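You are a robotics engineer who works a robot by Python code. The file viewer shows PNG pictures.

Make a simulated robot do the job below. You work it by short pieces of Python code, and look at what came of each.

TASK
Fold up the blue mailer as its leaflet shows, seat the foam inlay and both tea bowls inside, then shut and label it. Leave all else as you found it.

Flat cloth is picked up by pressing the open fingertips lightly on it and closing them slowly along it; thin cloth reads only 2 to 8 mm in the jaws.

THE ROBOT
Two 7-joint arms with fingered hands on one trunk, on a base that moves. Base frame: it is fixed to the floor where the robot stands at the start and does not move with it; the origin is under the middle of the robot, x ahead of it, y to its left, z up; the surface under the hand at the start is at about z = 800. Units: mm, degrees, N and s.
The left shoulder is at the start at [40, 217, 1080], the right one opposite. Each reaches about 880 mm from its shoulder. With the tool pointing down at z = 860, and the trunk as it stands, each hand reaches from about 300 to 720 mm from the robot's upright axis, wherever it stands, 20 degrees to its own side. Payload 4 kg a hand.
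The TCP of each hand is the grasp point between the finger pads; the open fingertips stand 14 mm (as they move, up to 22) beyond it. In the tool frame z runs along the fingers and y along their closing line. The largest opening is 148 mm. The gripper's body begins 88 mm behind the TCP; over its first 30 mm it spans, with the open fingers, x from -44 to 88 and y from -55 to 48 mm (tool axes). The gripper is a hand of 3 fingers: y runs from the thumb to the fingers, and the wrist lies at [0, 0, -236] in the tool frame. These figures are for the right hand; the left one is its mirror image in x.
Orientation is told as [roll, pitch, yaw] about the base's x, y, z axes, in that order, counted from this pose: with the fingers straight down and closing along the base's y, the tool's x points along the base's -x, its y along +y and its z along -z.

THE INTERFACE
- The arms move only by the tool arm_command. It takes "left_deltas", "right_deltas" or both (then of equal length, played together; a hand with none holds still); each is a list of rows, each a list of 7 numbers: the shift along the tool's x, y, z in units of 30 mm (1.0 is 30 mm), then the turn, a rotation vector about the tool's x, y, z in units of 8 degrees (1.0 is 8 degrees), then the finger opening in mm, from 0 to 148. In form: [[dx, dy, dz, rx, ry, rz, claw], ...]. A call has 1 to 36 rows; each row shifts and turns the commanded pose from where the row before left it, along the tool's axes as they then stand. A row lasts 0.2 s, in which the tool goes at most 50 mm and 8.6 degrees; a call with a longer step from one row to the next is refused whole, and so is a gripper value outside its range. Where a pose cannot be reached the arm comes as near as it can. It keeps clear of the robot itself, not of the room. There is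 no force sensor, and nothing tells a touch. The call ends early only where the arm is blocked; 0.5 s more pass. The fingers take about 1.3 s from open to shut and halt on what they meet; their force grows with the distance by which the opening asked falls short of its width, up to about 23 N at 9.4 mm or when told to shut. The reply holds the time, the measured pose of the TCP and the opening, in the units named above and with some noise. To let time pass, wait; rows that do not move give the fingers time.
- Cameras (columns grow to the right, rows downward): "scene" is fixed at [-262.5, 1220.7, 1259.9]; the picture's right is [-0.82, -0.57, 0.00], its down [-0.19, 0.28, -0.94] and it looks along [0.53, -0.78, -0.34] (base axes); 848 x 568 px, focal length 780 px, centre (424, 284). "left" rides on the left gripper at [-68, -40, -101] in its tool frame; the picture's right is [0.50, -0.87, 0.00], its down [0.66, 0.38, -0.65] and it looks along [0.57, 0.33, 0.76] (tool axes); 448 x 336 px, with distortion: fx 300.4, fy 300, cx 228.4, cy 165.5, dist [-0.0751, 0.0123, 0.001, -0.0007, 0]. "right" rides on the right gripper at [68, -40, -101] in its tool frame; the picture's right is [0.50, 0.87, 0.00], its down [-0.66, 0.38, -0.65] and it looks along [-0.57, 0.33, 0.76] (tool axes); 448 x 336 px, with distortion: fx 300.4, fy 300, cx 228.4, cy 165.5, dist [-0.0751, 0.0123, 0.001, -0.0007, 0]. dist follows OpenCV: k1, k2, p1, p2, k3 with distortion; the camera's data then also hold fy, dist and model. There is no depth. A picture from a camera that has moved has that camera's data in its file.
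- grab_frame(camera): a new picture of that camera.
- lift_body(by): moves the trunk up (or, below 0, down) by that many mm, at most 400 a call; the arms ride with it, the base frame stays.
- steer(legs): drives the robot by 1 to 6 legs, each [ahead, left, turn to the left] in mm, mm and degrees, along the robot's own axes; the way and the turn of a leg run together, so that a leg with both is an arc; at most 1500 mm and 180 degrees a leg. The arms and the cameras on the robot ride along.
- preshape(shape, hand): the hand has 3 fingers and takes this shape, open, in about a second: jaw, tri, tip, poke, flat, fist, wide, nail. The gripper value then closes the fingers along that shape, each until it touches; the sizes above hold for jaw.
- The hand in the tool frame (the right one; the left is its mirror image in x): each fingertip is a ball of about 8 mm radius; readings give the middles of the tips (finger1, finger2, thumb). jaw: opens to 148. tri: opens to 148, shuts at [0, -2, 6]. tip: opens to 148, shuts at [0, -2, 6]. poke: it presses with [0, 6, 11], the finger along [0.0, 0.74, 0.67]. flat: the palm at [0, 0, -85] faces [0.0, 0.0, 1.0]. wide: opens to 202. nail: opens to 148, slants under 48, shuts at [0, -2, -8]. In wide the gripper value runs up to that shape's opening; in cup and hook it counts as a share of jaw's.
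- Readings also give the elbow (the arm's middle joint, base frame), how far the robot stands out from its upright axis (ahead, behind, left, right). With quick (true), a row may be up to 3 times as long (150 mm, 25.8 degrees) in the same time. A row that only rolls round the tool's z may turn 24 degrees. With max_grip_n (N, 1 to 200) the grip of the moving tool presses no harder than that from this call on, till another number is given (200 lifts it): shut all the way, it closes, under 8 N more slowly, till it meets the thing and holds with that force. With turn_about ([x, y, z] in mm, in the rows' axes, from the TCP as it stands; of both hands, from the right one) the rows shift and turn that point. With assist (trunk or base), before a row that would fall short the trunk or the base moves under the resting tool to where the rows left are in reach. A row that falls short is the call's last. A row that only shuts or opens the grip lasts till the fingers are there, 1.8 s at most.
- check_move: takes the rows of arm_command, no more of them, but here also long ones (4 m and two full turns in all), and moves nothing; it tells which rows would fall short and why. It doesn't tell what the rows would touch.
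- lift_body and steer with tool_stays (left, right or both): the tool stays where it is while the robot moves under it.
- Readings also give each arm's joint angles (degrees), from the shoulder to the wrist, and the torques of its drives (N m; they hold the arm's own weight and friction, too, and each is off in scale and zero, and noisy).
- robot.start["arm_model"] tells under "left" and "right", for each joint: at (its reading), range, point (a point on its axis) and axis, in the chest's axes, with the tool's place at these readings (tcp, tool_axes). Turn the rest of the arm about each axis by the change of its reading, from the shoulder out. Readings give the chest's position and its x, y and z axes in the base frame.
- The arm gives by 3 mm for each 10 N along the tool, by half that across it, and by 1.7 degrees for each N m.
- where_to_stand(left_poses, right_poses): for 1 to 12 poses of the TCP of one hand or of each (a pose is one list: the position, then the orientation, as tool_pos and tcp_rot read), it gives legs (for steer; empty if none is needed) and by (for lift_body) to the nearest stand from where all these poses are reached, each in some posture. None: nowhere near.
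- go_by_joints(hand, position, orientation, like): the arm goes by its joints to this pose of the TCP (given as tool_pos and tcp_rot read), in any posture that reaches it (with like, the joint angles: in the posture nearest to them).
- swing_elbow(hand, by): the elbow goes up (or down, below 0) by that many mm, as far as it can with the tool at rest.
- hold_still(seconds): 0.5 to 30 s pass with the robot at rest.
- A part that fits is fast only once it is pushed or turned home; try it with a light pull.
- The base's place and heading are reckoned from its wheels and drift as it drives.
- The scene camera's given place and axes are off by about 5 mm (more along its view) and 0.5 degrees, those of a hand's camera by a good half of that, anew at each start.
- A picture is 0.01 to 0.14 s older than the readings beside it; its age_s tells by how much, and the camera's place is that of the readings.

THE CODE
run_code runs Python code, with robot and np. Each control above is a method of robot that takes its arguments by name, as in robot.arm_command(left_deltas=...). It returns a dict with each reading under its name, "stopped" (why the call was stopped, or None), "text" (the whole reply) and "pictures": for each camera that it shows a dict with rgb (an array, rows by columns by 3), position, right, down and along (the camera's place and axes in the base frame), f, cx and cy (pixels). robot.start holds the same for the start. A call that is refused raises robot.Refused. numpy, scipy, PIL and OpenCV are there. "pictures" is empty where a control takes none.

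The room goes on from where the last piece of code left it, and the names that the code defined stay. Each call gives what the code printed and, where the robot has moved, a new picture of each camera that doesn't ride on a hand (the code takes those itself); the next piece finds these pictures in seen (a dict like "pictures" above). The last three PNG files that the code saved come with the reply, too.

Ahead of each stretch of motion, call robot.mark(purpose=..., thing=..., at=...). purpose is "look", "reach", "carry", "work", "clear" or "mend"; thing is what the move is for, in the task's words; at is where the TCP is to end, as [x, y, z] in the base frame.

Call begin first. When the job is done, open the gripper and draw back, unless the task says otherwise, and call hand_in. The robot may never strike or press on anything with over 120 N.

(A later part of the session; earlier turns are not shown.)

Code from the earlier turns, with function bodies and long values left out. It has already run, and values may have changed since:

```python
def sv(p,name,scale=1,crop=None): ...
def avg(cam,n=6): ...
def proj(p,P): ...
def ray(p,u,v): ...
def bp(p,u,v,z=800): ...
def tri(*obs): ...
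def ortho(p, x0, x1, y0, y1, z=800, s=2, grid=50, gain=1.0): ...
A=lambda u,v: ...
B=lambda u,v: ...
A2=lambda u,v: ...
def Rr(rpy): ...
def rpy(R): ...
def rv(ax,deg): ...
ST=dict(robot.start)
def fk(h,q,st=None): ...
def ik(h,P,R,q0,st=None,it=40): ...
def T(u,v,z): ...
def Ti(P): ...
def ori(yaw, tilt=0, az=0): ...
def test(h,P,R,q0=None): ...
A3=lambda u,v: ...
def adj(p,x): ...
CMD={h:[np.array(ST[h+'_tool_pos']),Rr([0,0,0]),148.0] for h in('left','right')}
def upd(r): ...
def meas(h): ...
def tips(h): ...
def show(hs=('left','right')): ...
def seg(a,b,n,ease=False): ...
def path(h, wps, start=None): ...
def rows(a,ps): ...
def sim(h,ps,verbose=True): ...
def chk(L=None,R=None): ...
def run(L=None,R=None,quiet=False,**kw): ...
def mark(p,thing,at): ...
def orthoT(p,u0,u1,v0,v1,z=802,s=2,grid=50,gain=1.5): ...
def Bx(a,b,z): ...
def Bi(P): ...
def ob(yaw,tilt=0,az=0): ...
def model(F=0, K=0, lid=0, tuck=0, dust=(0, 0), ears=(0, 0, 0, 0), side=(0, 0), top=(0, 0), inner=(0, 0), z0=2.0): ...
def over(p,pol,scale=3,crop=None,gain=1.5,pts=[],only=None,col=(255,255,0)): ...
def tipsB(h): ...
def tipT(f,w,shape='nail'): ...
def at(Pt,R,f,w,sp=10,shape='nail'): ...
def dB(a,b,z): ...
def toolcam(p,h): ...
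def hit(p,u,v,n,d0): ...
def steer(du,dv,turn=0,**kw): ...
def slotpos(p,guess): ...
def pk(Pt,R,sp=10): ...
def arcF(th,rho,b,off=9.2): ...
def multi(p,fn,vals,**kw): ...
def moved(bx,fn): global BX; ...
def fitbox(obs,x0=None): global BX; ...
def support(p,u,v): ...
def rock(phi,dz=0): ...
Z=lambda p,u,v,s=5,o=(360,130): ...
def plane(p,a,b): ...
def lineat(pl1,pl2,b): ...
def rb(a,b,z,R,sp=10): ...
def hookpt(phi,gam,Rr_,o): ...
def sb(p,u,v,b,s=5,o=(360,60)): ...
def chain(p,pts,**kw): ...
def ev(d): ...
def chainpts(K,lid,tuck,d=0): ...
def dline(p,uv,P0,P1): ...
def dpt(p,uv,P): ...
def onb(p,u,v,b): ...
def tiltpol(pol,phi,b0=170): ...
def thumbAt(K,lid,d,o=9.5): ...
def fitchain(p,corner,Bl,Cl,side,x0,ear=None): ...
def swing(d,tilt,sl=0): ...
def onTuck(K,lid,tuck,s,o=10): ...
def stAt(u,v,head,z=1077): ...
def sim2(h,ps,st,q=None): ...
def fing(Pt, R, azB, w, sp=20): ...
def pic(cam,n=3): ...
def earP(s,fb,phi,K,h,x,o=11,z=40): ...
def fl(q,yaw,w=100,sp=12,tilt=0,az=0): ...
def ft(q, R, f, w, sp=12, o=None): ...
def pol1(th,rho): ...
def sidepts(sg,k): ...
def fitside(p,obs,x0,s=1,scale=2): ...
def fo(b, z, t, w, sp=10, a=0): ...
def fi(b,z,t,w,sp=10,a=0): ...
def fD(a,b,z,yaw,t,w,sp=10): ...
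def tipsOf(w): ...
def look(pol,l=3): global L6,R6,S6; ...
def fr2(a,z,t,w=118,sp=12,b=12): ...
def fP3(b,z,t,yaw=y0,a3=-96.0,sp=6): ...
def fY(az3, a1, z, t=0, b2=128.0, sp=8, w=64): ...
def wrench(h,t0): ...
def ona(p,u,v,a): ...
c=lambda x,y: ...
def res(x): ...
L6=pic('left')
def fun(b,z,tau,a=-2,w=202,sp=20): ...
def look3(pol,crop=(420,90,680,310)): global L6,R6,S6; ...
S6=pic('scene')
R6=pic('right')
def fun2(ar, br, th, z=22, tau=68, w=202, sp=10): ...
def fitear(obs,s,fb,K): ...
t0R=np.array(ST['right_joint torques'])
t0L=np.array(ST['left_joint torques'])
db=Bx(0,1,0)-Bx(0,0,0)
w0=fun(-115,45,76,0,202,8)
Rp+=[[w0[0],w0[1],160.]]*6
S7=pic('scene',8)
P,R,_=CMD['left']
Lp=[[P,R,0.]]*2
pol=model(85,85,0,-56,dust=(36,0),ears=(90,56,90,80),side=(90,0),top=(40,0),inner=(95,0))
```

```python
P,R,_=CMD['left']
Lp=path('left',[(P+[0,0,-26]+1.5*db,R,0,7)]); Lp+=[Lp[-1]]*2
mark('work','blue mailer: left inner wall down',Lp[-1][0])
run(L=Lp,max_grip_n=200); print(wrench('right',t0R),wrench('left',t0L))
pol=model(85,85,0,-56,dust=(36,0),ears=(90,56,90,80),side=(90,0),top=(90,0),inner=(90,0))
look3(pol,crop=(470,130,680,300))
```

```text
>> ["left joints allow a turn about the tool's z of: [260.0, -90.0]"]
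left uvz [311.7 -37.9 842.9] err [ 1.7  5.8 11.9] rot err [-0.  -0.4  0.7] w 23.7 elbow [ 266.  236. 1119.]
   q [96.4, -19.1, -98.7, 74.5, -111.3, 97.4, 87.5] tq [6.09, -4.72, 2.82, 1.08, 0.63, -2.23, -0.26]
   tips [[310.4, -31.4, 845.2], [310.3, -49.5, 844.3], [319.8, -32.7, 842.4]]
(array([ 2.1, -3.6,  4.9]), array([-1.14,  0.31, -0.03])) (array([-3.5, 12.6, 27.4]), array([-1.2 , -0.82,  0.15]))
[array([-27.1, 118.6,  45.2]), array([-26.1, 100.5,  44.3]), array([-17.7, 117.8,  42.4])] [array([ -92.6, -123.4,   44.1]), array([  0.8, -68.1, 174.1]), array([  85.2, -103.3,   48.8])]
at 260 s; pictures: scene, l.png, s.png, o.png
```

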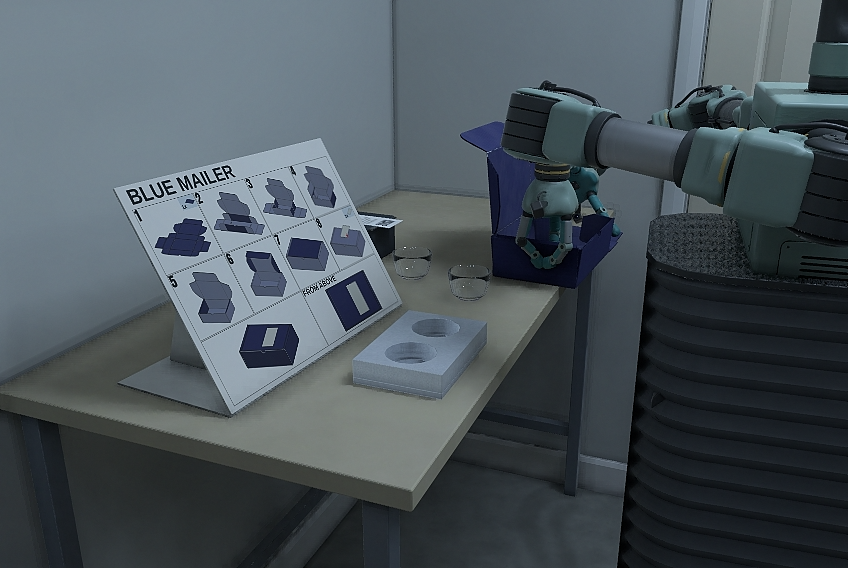

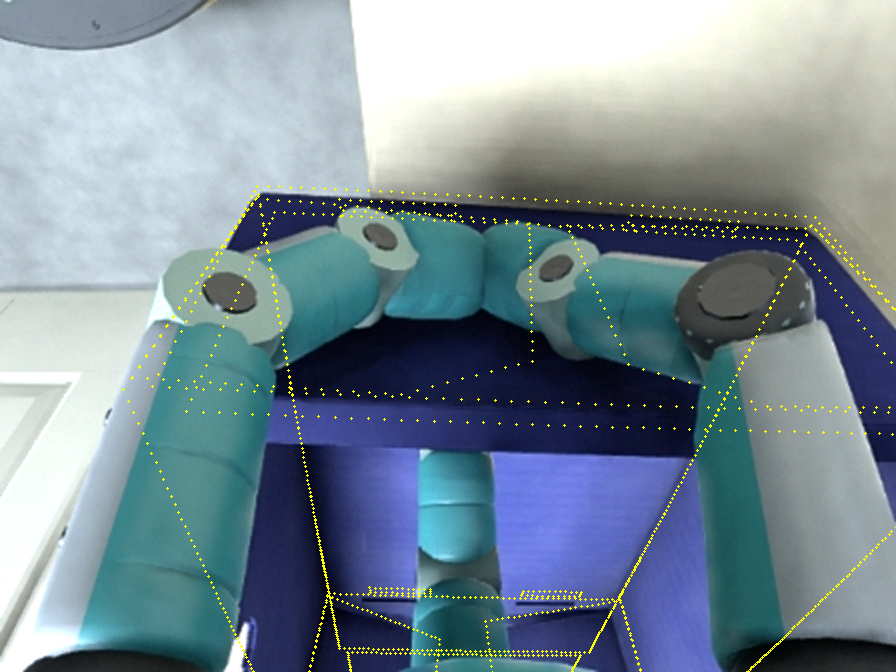

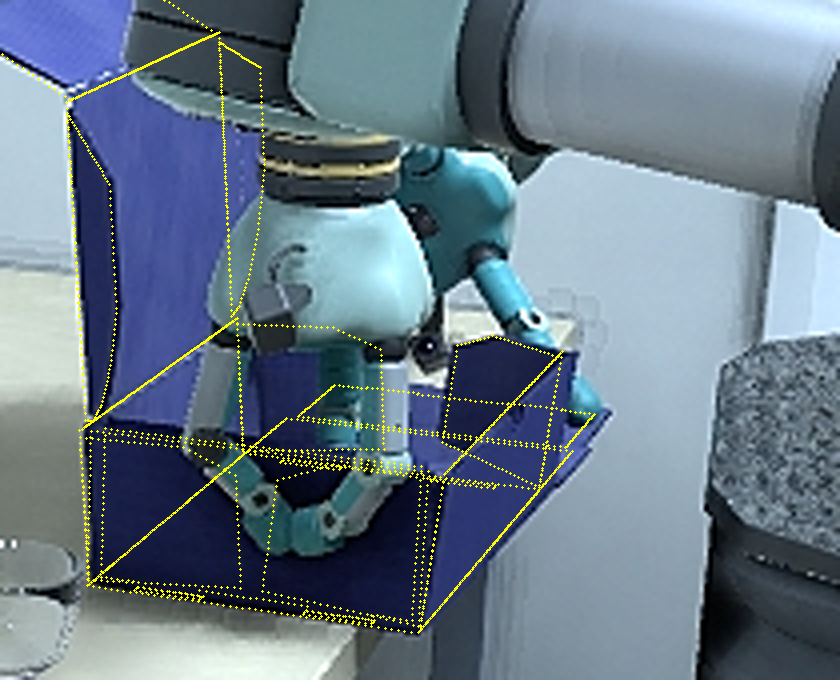

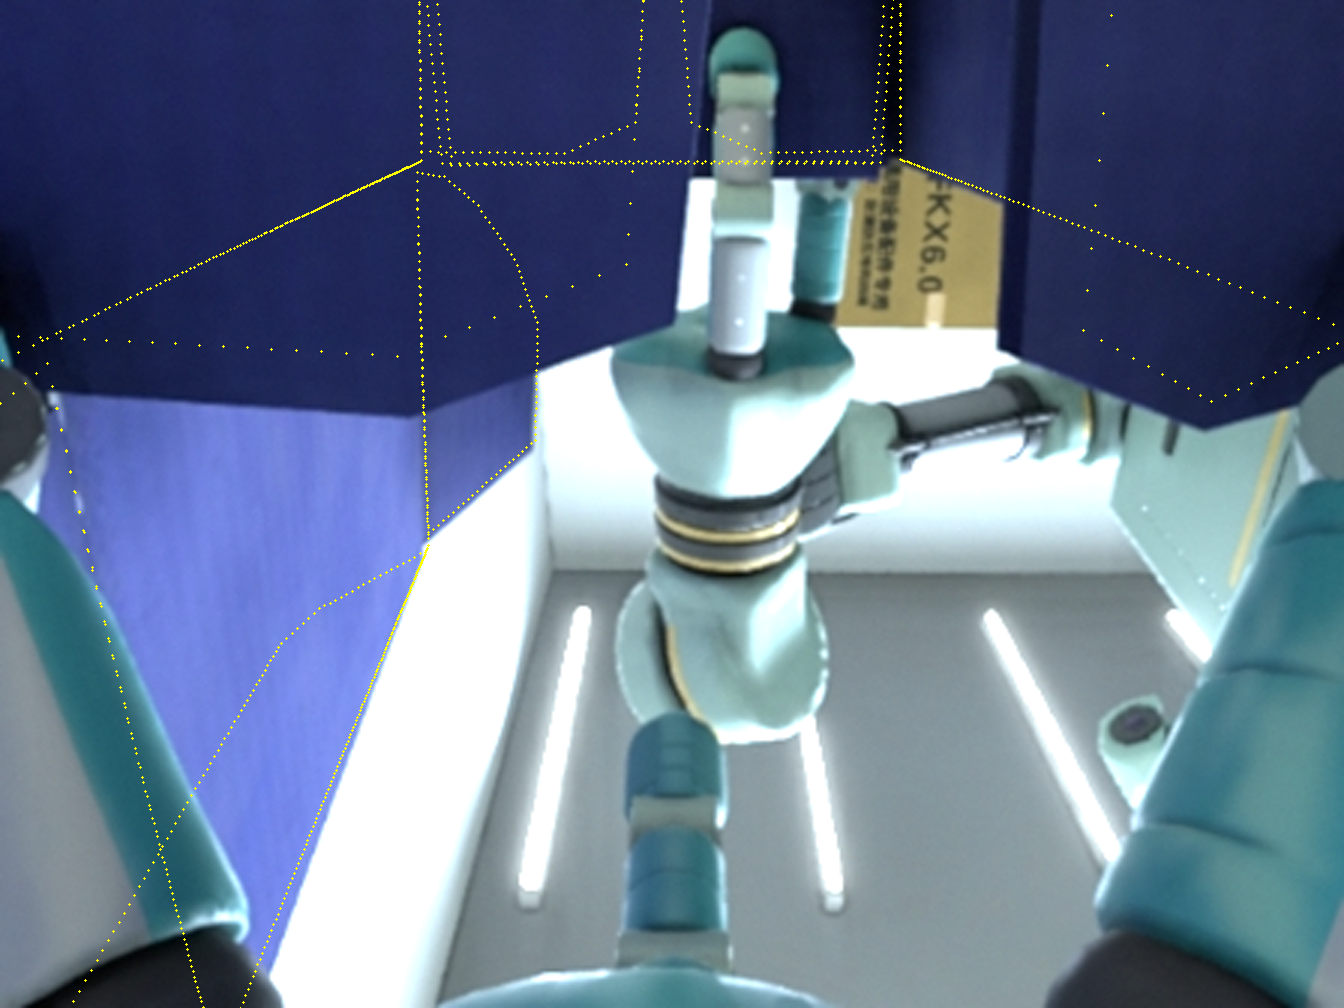

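```python
fitbox([(L6,259/2,194/2,(-76.5,117.5,0)),(L6,812/2,228/2,(76.5,117.5,0)),(S6,470+421/4,130+636/4,(-76.5,117.5,0)),(S6,470+88/4,130+586/4,(76.5,117.5,0)),(L6,516/2,603/2,(24,-110.5,2.5)),(L6,363/2,600/2,(-55,-110.5,2.5))])
print([Bi(t).round(1) for t in tipsB('left')],[Bi(t).round(1) for t in tipsB('right')])
db=Bx(0,1,0)-Bx(0,0,0); da=Bx(1,0,0)-Bx(0,0,0)
C=np.mean(tipsB('left'),0); Pm,Rm=meas('left'); P,R,_=CMD['left']
Rt=rv(db,-26); Pn=C+Rt@(Pm-C)+(P-Pm)+3*db+[0,0,2]
Lp=path('left',[(Pn,Rt@R,0,8)])
def prs(a,b,z,tau=20,w=0,sp=30):
    R=ob(60,tau,90); r=8+w/2
    m=(np.array([r*np.cos(np.radians(30)),r*.5,6])+np.array([0,-r,6]))/2
    return (Bx(a,b,z)-R@m,R,float(w),sp)
wp=[fun(-124,46,76,-2,202,12),fun(-160,60,70,0,150,22),prs(0,-135,105,58,80,30),prs(12,0,125,38,0,36),prs(25,108,100,20,0,30)]
Rp=path('right',wp); chk(L=Lp,R=Rp); print(len(Lp),len(Rp))
```

```text
fit [ 328.9 -157.2   -4.2] res [ 1.  -0.  -1.9  0.8 -0.4 -0.3  0.6  0.1 -0.2 -1.6  1.  -2.3]
[array([-27.6, 124.1,  45.2]), array([-26.4, 106.1,  44.3]), array([-18.2, 123.5,  42.4])] [array([ -89.7, -118.7,   44.1]), array([  2.9, -62.1, 174.1]), array([ 87.8, -96.1,  48.8])]
left 7 rows; ik err 0.0 elbow v 226.0 234.0 z 1113.0 end [ 256.  226. 1137.] q [ 100.  -21. -106.   95. -135.   92.  117.]
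   every row is in reach
right 16 rows; ik err 0.2 elbow v -440.0 -356.0 z 1068.0 end [ 192. -356. 1140.] q [ 106.   58. -104.  114.  -96.   82.   69.]
   right hand would fall short: row 16 (row 16: the arm would meet the other arm; short by 14.0 mm and 2.0 degrees; the last pose is in reach with the trunk moved by 50.0 mm; with assist the robot looks for a place from which the rows are in reach)
7 16
at 260 s; pictures: scene
```

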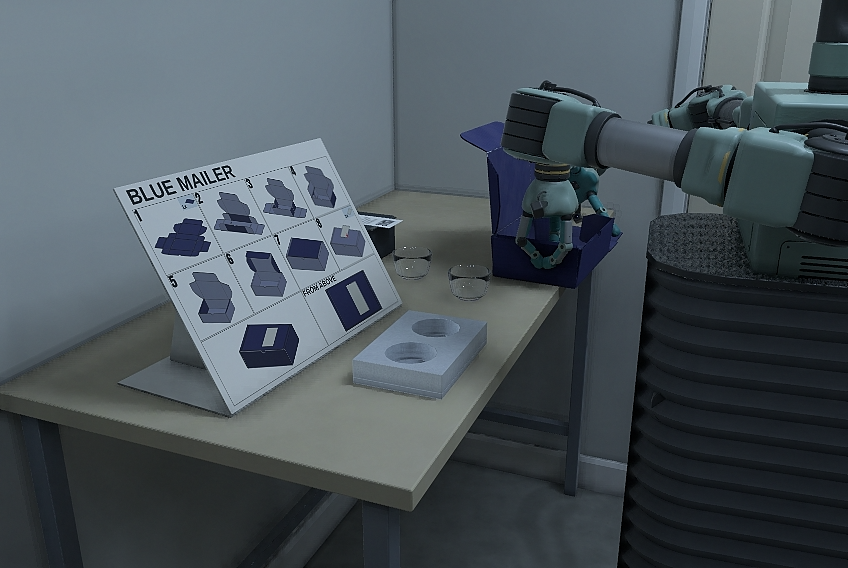

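```python
def chk2(L,R):
    n=max(len(L),len(R)); L=list(L)+[L[-1]]*(n-len(L)); R=list(R)+[R[-1]]*(n-len(R)); k=int(np.ceil(n/36))
    idx=list(range(k-1,n,k)); 
    if idx[-1]!=n-1: idx.append(n-1)
    print(robot.check_move(left_deltas=rows(CMD['left'],[L[i] for i in idx]),right_deltas=rows(CMD['right'],[R[i] for i in idx]))['text'].split('\n')[0][:500])
Pn=C+Rt@(Pm-C)+(P-Pm)+1*db+[0,0,2]
Lp=path('left',[(Pn,Rt@R,0,8)])
chk2(Lp,Rp+path('right',[prs(25,112,64,20,0,10)],start=Rp[-1]))
```

```text
every row is in reach
at 260 s; pictures: scene
```

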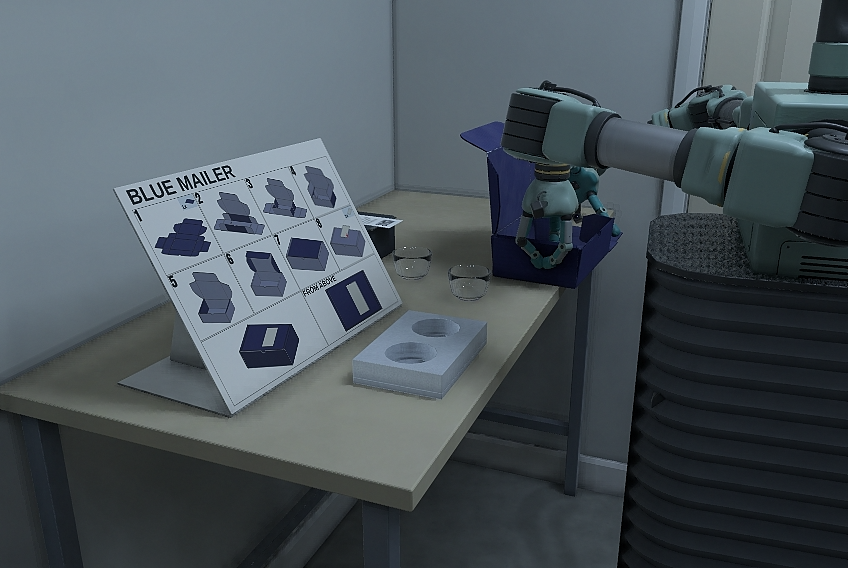

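```python
mark('reach','blue mailer: top of left double wall',Rp[-1][0])
run(L=Lp,R=[list(CMD['right'])]*3+Rp); print(wrench('left',t0L))
pol=model(85,85,0,-56,dust=(36,0),ears=(90,56,90,80),side=(90,0),top=(90,0),inner=(90,0))
look3(pol,crop=(470,130,680,300))
```

```text
>> ["left joints allow a turn about the tool's z of: [290.0, -70.0]", "right joints allow a turn about the tool's z of: [100.0, -240.0]"]
left uvz [310.6 -38.8 839.8] err [-0.   3.9  7.5] rot err [-0.5  0.2  0.4] w 22.8 elbow [ 258.  229. 1139.]
   q [101.8, -20.6, -104.9, 95.9, -134.1, 93.1, 117.2] tq [8.51, -0.21, 4.01, 0.61, 1.01, -1.23, -0.23]
   tips [[309.2, -32.3, 841.5], [309.0, -50.3, 841.4], [320.0, -33.2, 841.4]]
right uvz [363.5 -48.7 905.8] err [ 1.6  0.9 -1.2] rot err [ 0.5 -0.3 -0. ] w 17.8 elbow [ 189. -356. 1146.]
   q [109.8, 58.9, -107.3, 115.6, -94.5, 79.3, 69.6] tq [13.59, -3.68, 7.87, -0.04, 0.24, 0.07, -0.34]
   tips [[339.6, -57.7, 895.5], [364.0, -42.2, 901.8], [379.7, -57.3, 897.0]]
(array([-4.9,  1.2, 21.4]), array([ 1.22, -0.56,  0.32]))
[array([-28.8, 123.1,  41.5]), array([-27.7, 105.2,  41.4]), array([-18. , 123. ,  41.4])] [array([  3.4, 100. ,  95.5]), array([ 26.6, 117.3, 101.8]), array([ 43.3, 103.4,  97. ])]
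at 266 s; pictures: scene, l.png, s.png, o.png
```

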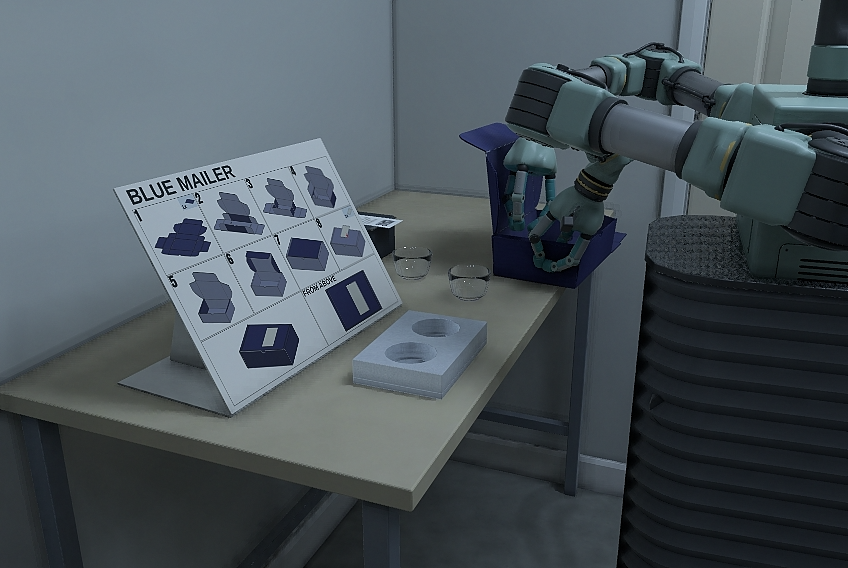

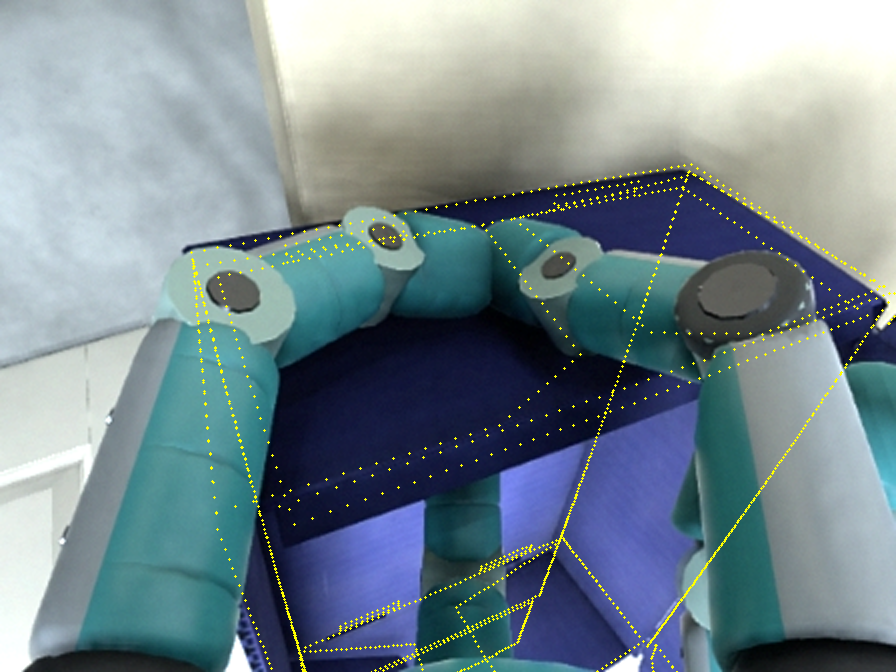

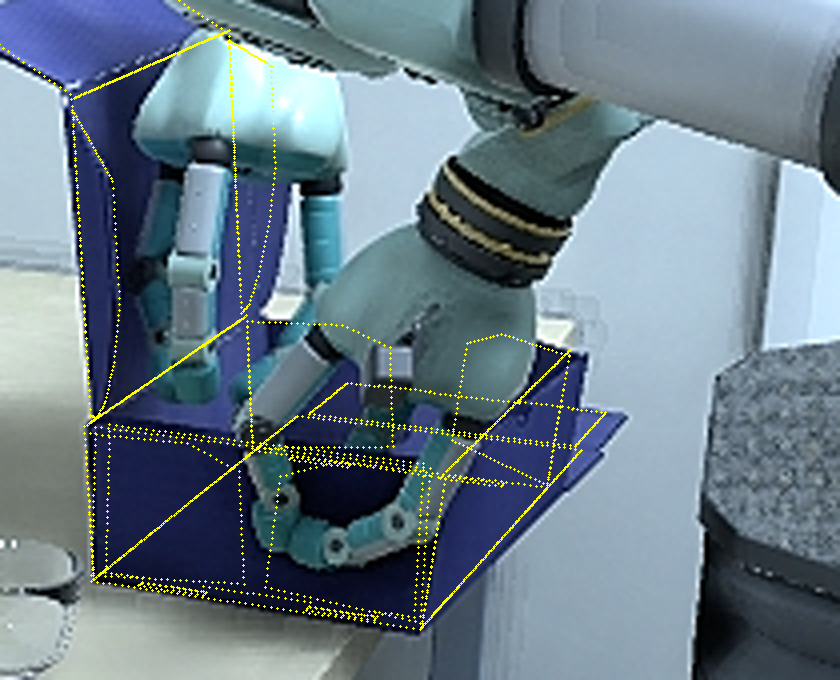

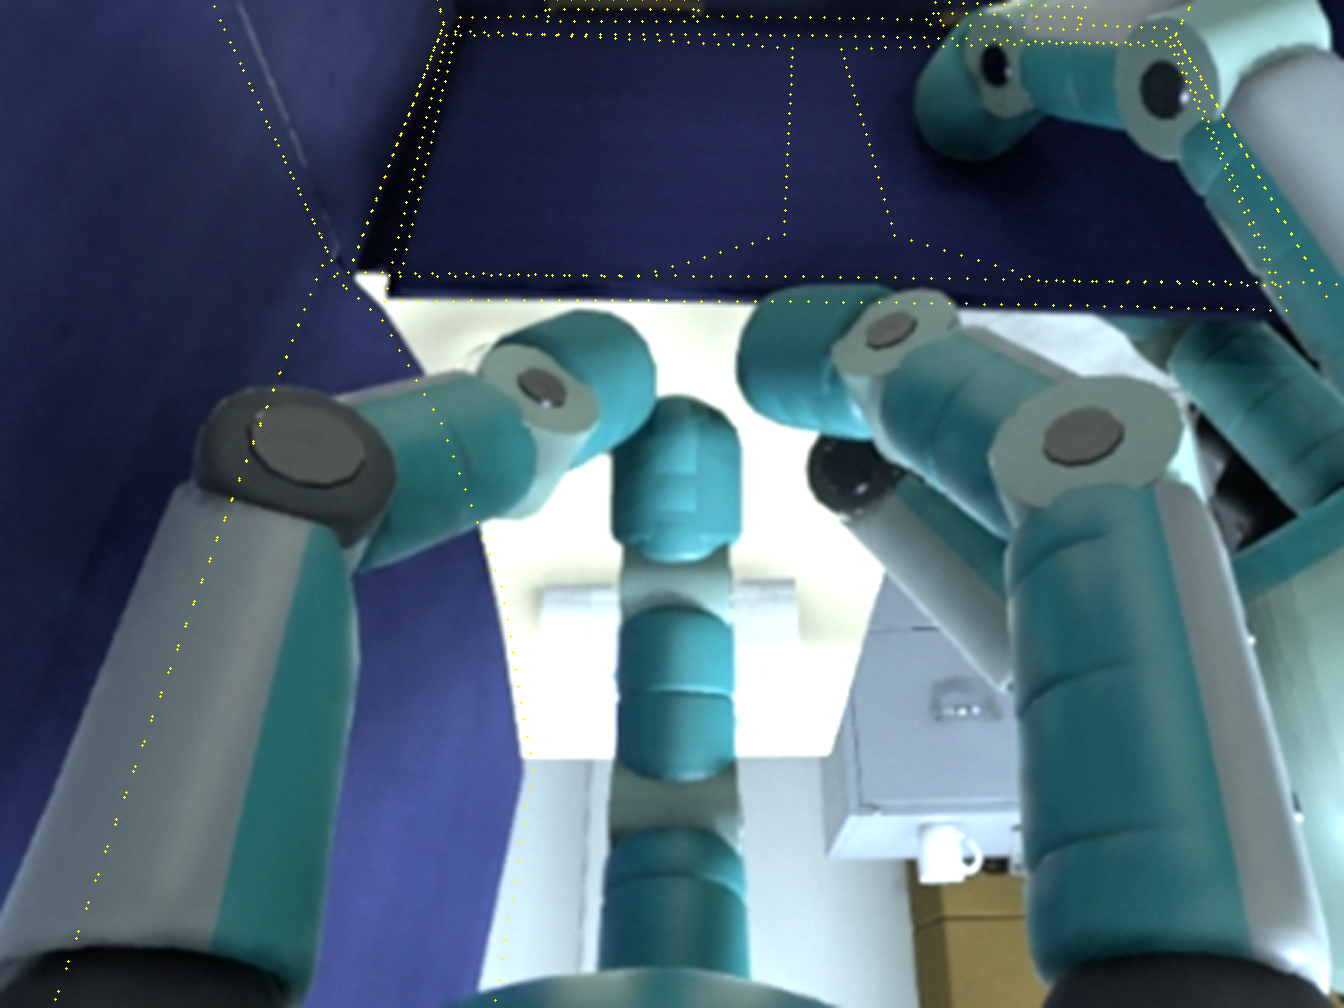

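```python
Rp=path('right',[prs(22,111,94,20,0,8)]); Rp+=[Rp[-1]]
mark('reach','blue mailer: top of left double wall',Rp[-1][0])
run(R=Rp); t0R=np.array(ST['right_joint torques'])
R6=pic('right',8); print([Bi(t).round(1) for t in tipsB('right')])
sv(over(R6,pol,scale=5,gain=4,crop=(110,0,390,130)),'o.png');sv(over(R6,{},scale=5,gain=4,crop=(110,0,390,130)),'o2.png')
```

```text
>> ["right joints allow a turn about the tool's z of: [100.0, -240.0]"]
right uvz [360.3 -42.7 901.5] err [1.2 3.7 0.5] rot err [ 0.3 -0.4  0. ] w 0.2 elbow [ 190. -354. 1143.]
   q [109.1, 58.6, -107.3, 116.4, -95.1, 78.4, 71.1] tq [13.52, -4.06, 7.6, -0.02, 0.19, 0.08, -0.34]
   tips [[352.3, -44.9, 894.0], [358.8, -35.0, 897.9], [365.1, -43.6, 894.2]]
[array([ 15.1, 113.8,  94. ]), array([ 20.9, 124.1,  97.9]), array([ 27.7, 116. ,  94.2])]
at 267 s; pictures: scene, o.png, o2.png
```

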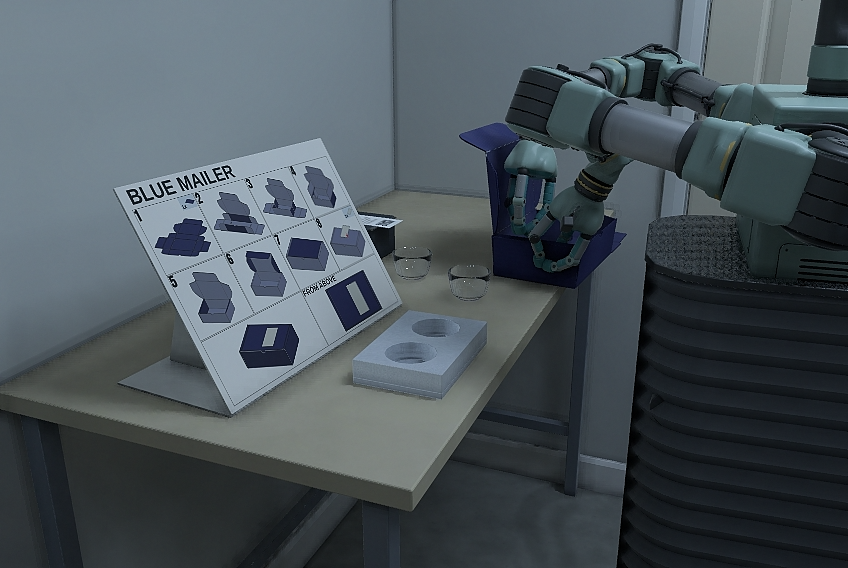

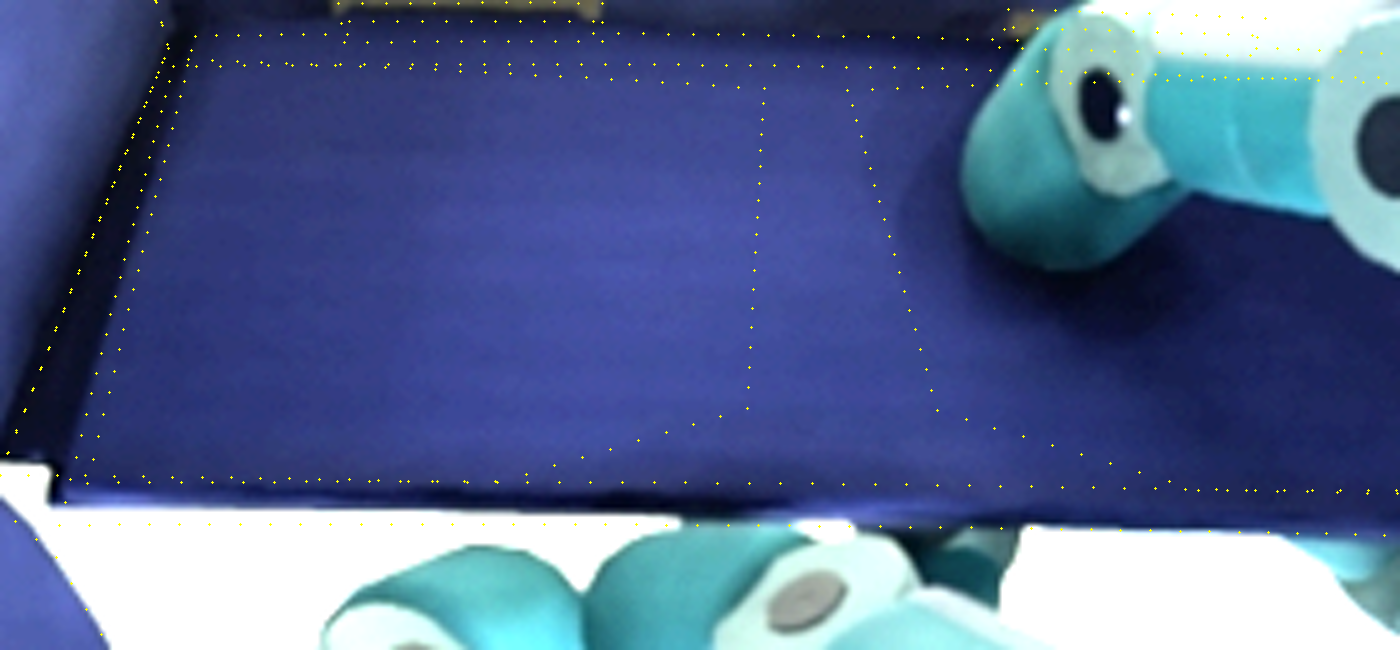

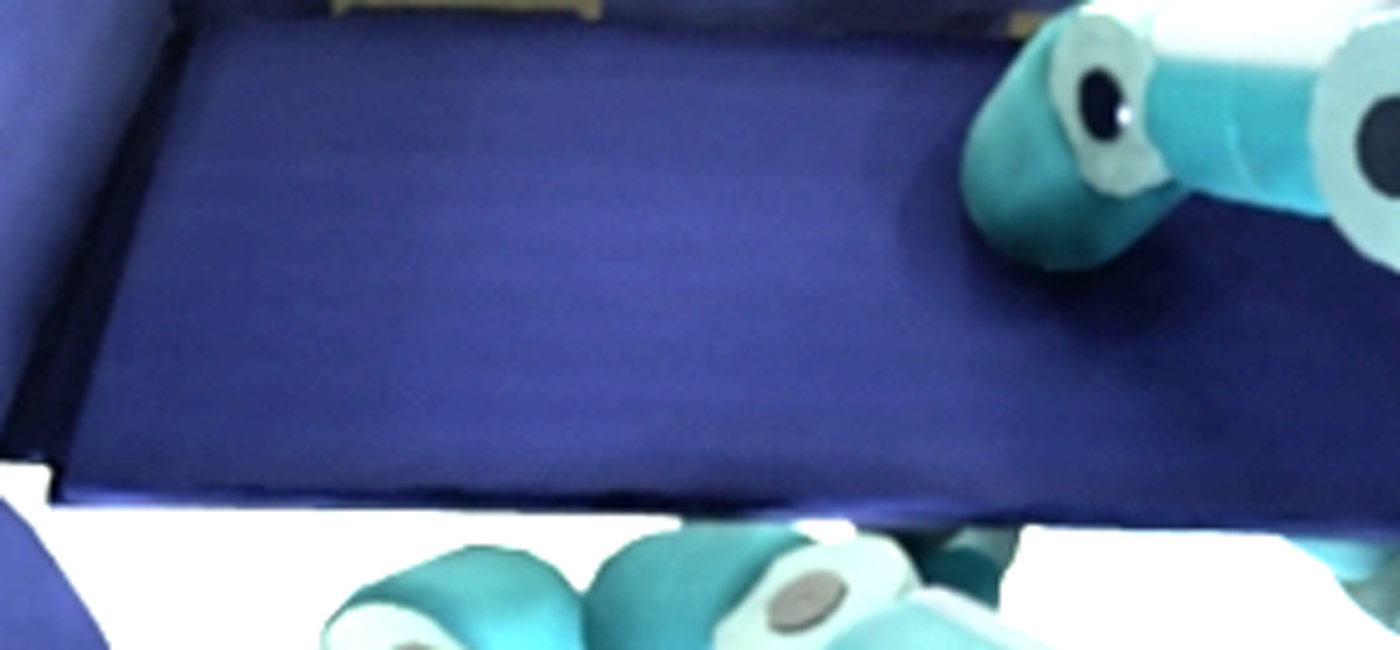

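```python
t1L=np.array(ST['left_joint torques'])
Rp=path('right',[prs(22,107.5,88,20,0,6),prs(22,107.5,70,20,0,4.5)])
mark('work','blue mailer: left tabs into their slots',Rp[-1][0])
run(R=Rp); print(wrench('right',t0R),wrench('left',t1L))
R6=pic('right',8); print([Bi(t).round(1) for t in tipsB('right')],[Bi(t).round(1) for t in tipsB('left')])
sv(over(R6,pol,scale=3,gain=3),'l.png');sv(over(R6,{},scale=5,gain=4,crop=(110,0,390,150)),'o2.png')
```

```text
>> ["right joints allow a turn about the tool's z of: [100.0, -240.0]"]
right uvz [361.6 -45.8 893.1] err [ 2.7  4.1 16.1] rot err [ 0.7 -1.   0. ] w 0.2 elbow [ 190. -355. 1145.]
   q [109.1, 58.9, -109.6, 116.2, -94.9, 75.4, 70.8] tq [1.26, -4.7, -3.25, 0.6, -1.01, 1.19, -0.34]
   tips [[354.0, -45.9, 887.4], [358.7, -38.2, 889.7], [364.2, -46.0, 888.0]]
(array([-3.9, -1.6, 31.5]), array([ 0.37, -0.45, -0.17])) (array([ 2. , -3.1, -3.7]), array([ 0.44, -0.45,  0.19]))
[array([ 16.9, 112.9,  87.4]), array([ 20.9, 120.9,  89.7]), array([ 27. , 113.5,  88. ])] [array([-29.1, 123.1,  41.1]), array([-27.5, 104.3,  39.4]), array([-18.2, 123. ,  41. ])]
at 269 s; pictures: scene, l.png, o2.png
```

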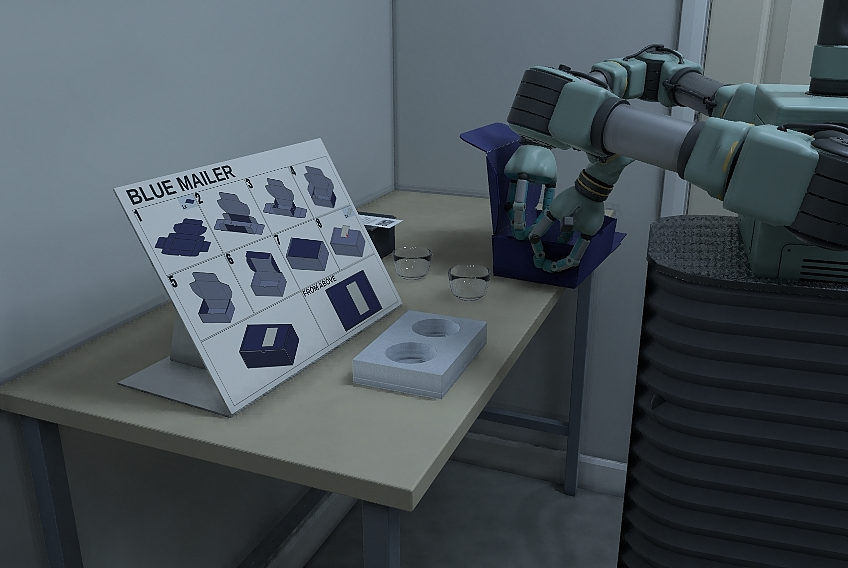

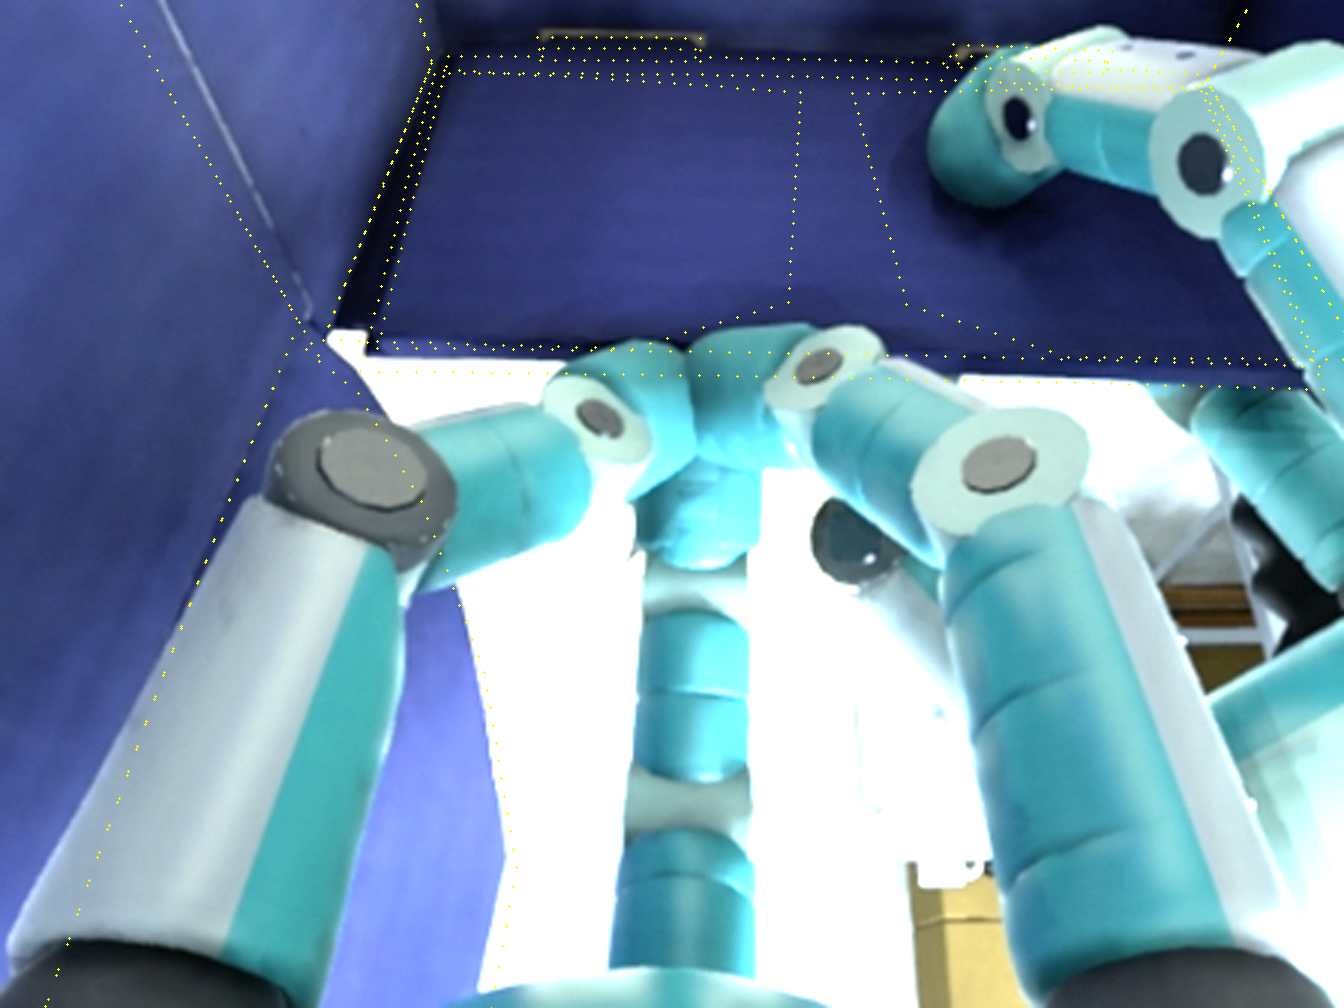

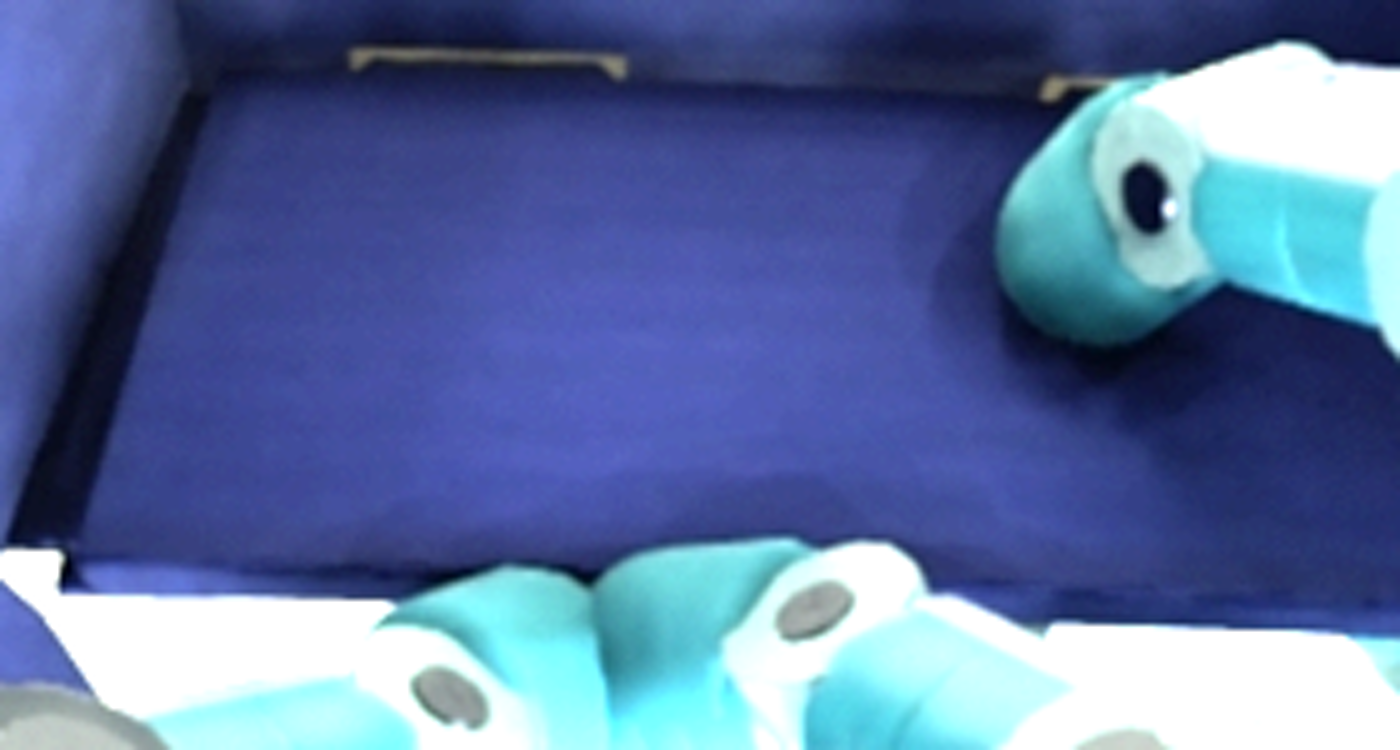

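```python
Rp=path('right',[prs(21,106.5,59,20,0,4)])
mark('work','blue mailer: left tabs into their slots',Rp[-1][0])
r=run(R=Rp); print(wrench('right',t0R),wrench('left',t1L))
R6=pic('right',8); print([Bi(t).round(1) for t in tipsB('right')],[Bi(t).round(1) for t in tipsB('left')])
sv(over(R6,{},scale=5,gain=4,crop=(110,0,390,150)),'o2.png'); L6=pic('left'); sv(over(L6,pol,scale=2,gain=3),'l.png')
```

```text
>> ["right joints allow a turn about the tool's z of: [100.0, -240.0]"]
right uvz [363.8 -45.8 891. ] err [ 6.  5. 25.] rot err [ 0.9 -1.7  0.1] w 0.2 elbow [ 191. -358. 1140.]
   q [108.6, 59.2, -109.4, 116.3, -95.4, 74.7, 70.9] tq [-7.52, -4.42, -9.79, 2.18, -1.1, 2.46, -0.31]
   tips [[355.6, -45.6, 886.1], [359.7, -37.9, 887.1], [365.8, -45.8, 886.9]]
(array([-1.5, -1.7, 51.8]), array([-0.31, -0.26, -0.08])) (array([ 1.3, -1. , -4.2]), array([ 0.22, -0.81, -0.04]))
[array([ 18.5, 113.3,  86.1]), array([ 22. , 121.3,  87.1]), array([ 28.7, 113.8,  86.9])] [array([-29.4, 123.7,  41.2]), array([-27.8, 105. ,  39.5]), array([-18.5, 123.6,  41.2])]
at 270 s; pictures: scene, o2.png, l.png
```

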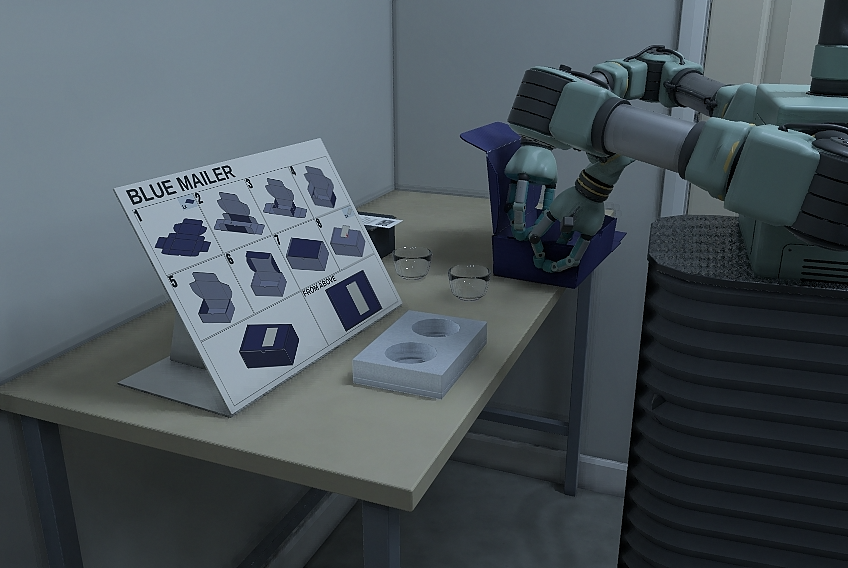

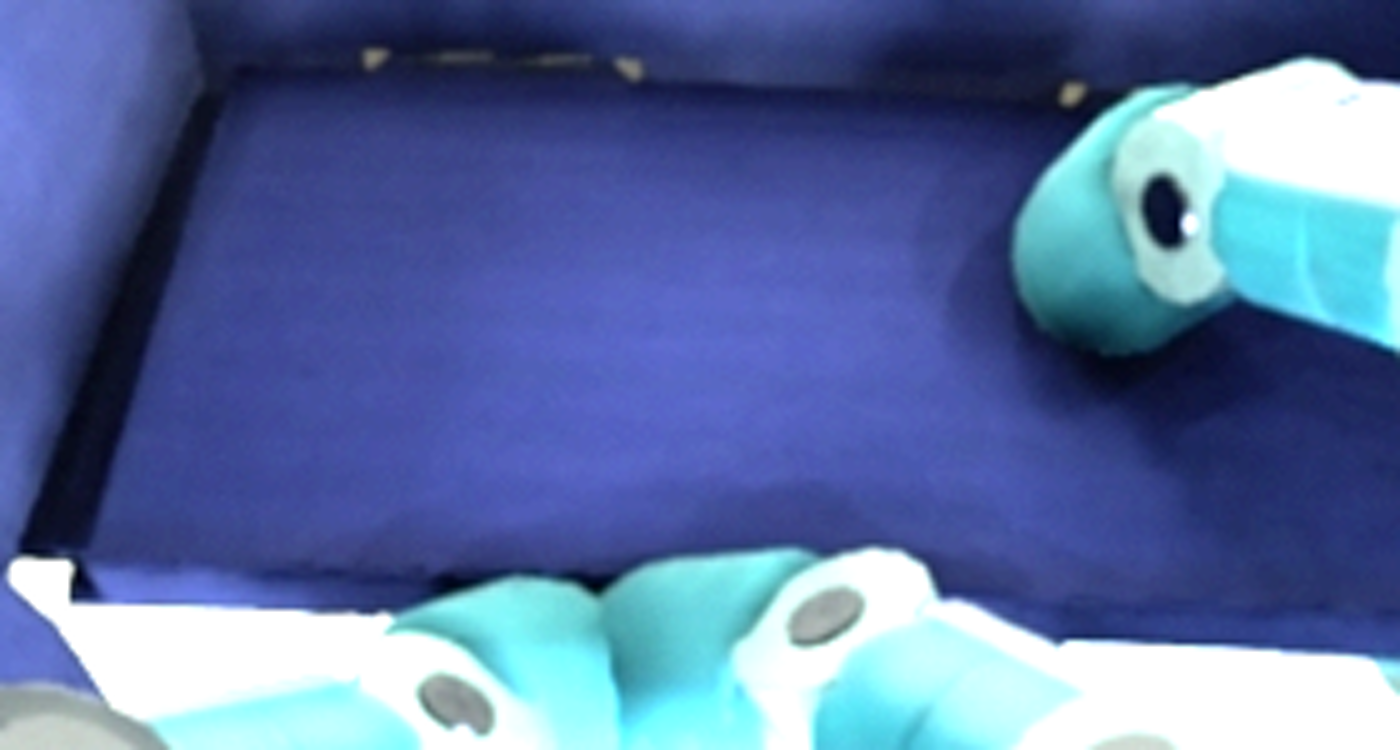

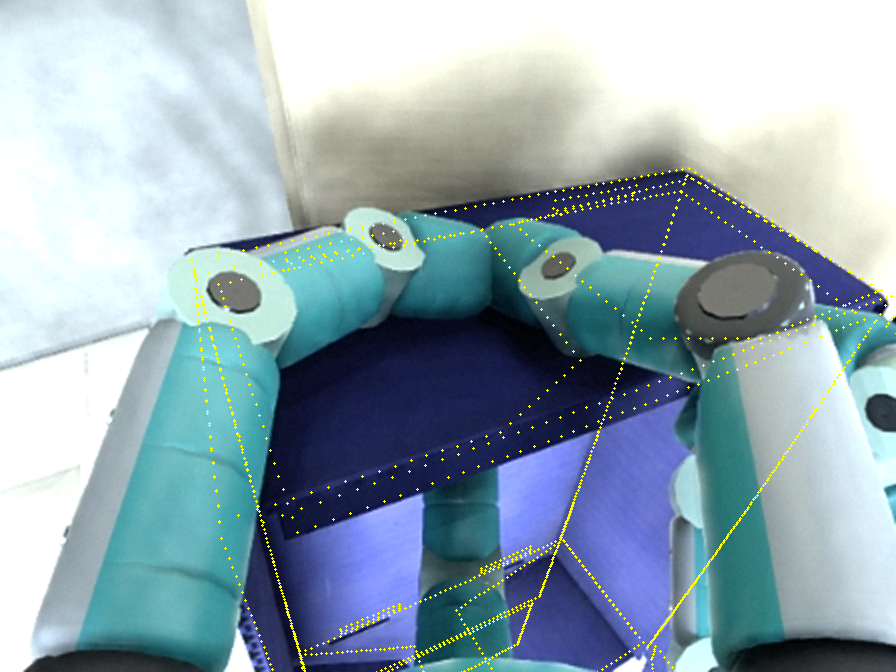

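```python
P,R,_=CMD['left']
Lp=path('left',[(P+[0,0,7],R,29,4)])
Rp=[list(CMD['right'])]*3+path('right',[prs(22,107,96,20,0,10)])
mark('clear','blue mailer: left double wall',Rp[-1][0])
r=run(L=Lp,R=Rp); print(wrench('right',t0R),wrench('left',t1L))
R6=pic('right',8); print([Bi(t).round(1) for t in tipsB('right')],[Bi(t).round(1) for t in tipsB('left')])
sv(over(R6,{},scale=5,gain=4,crop=(110,0,390,150)),'o2.png'); L6=pic('left'); sv(over(L6,pol,scale=2,gain=3),'l.png')
S6=pic('scene');sv(over(S6,pol,scale=5,gain=2.2,crop=(470,130,680,300)),'s.png')
```

```text
>> ["left joints allow a turn about the tool's z of: [290.0, -80.0]", "right joints allow a turn about the tool's z of: [100.0, -240.0]"]
left uvz [309.  -40.4 838.6] err [-1.6  2.3 -0.7] rot err [-0.2  0.5 -0.1] w 27.1 elbow [ 258.  231. 1147.]
   q [101.9, -20.5, -104.8, 96.0, -133.8, 93.0, 116.9] tq [15.02, 3.22, 7.54, -0.6, -0.04, -0.1, -0.07]
   tips [[306.4, -31.2, 839.1], [308.1, -57.4, 838.3], [320.6, -32.9, 840.3]]
right uvz [360.8 -47.4 902.9] err [ 2.   3.1 -0.1] rot err [-0.  -0.1  0. ] w 0.2 elbow [ 192. -354. 1146.]
   q [110.6, 58.6, -108.6, 116.4, -94.6, 78.5, 70.7] tq [13.79, -4.65, 7.26, 0.2, 0.19, 0.06, -0.34]
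   tips [[354.7, -48.3, 896.9], [357.9, -39.8, 899.4], [363.8, -47.6, 897.7]]
(array([ 0.1, -1.1, -0.2]), array([0.57, 0.01, 0.01])) (array([  0.7,  -6.6, -20.3]), array([ 0.23, -0.22, -0.02]))
[array([ 17.8, 110.5,  96.9]), array([ 20.3, 119.2,  99.4]), array([ 26.7, 111.9,  97.7])] [array([-31.7, 124.1,  39.1]), array([-28. ,  98.1,  38.3]), array([-17.4, 123.4,  40.3])]
at 272 s; pictures: scene, o2.png, l.png, s.png
```

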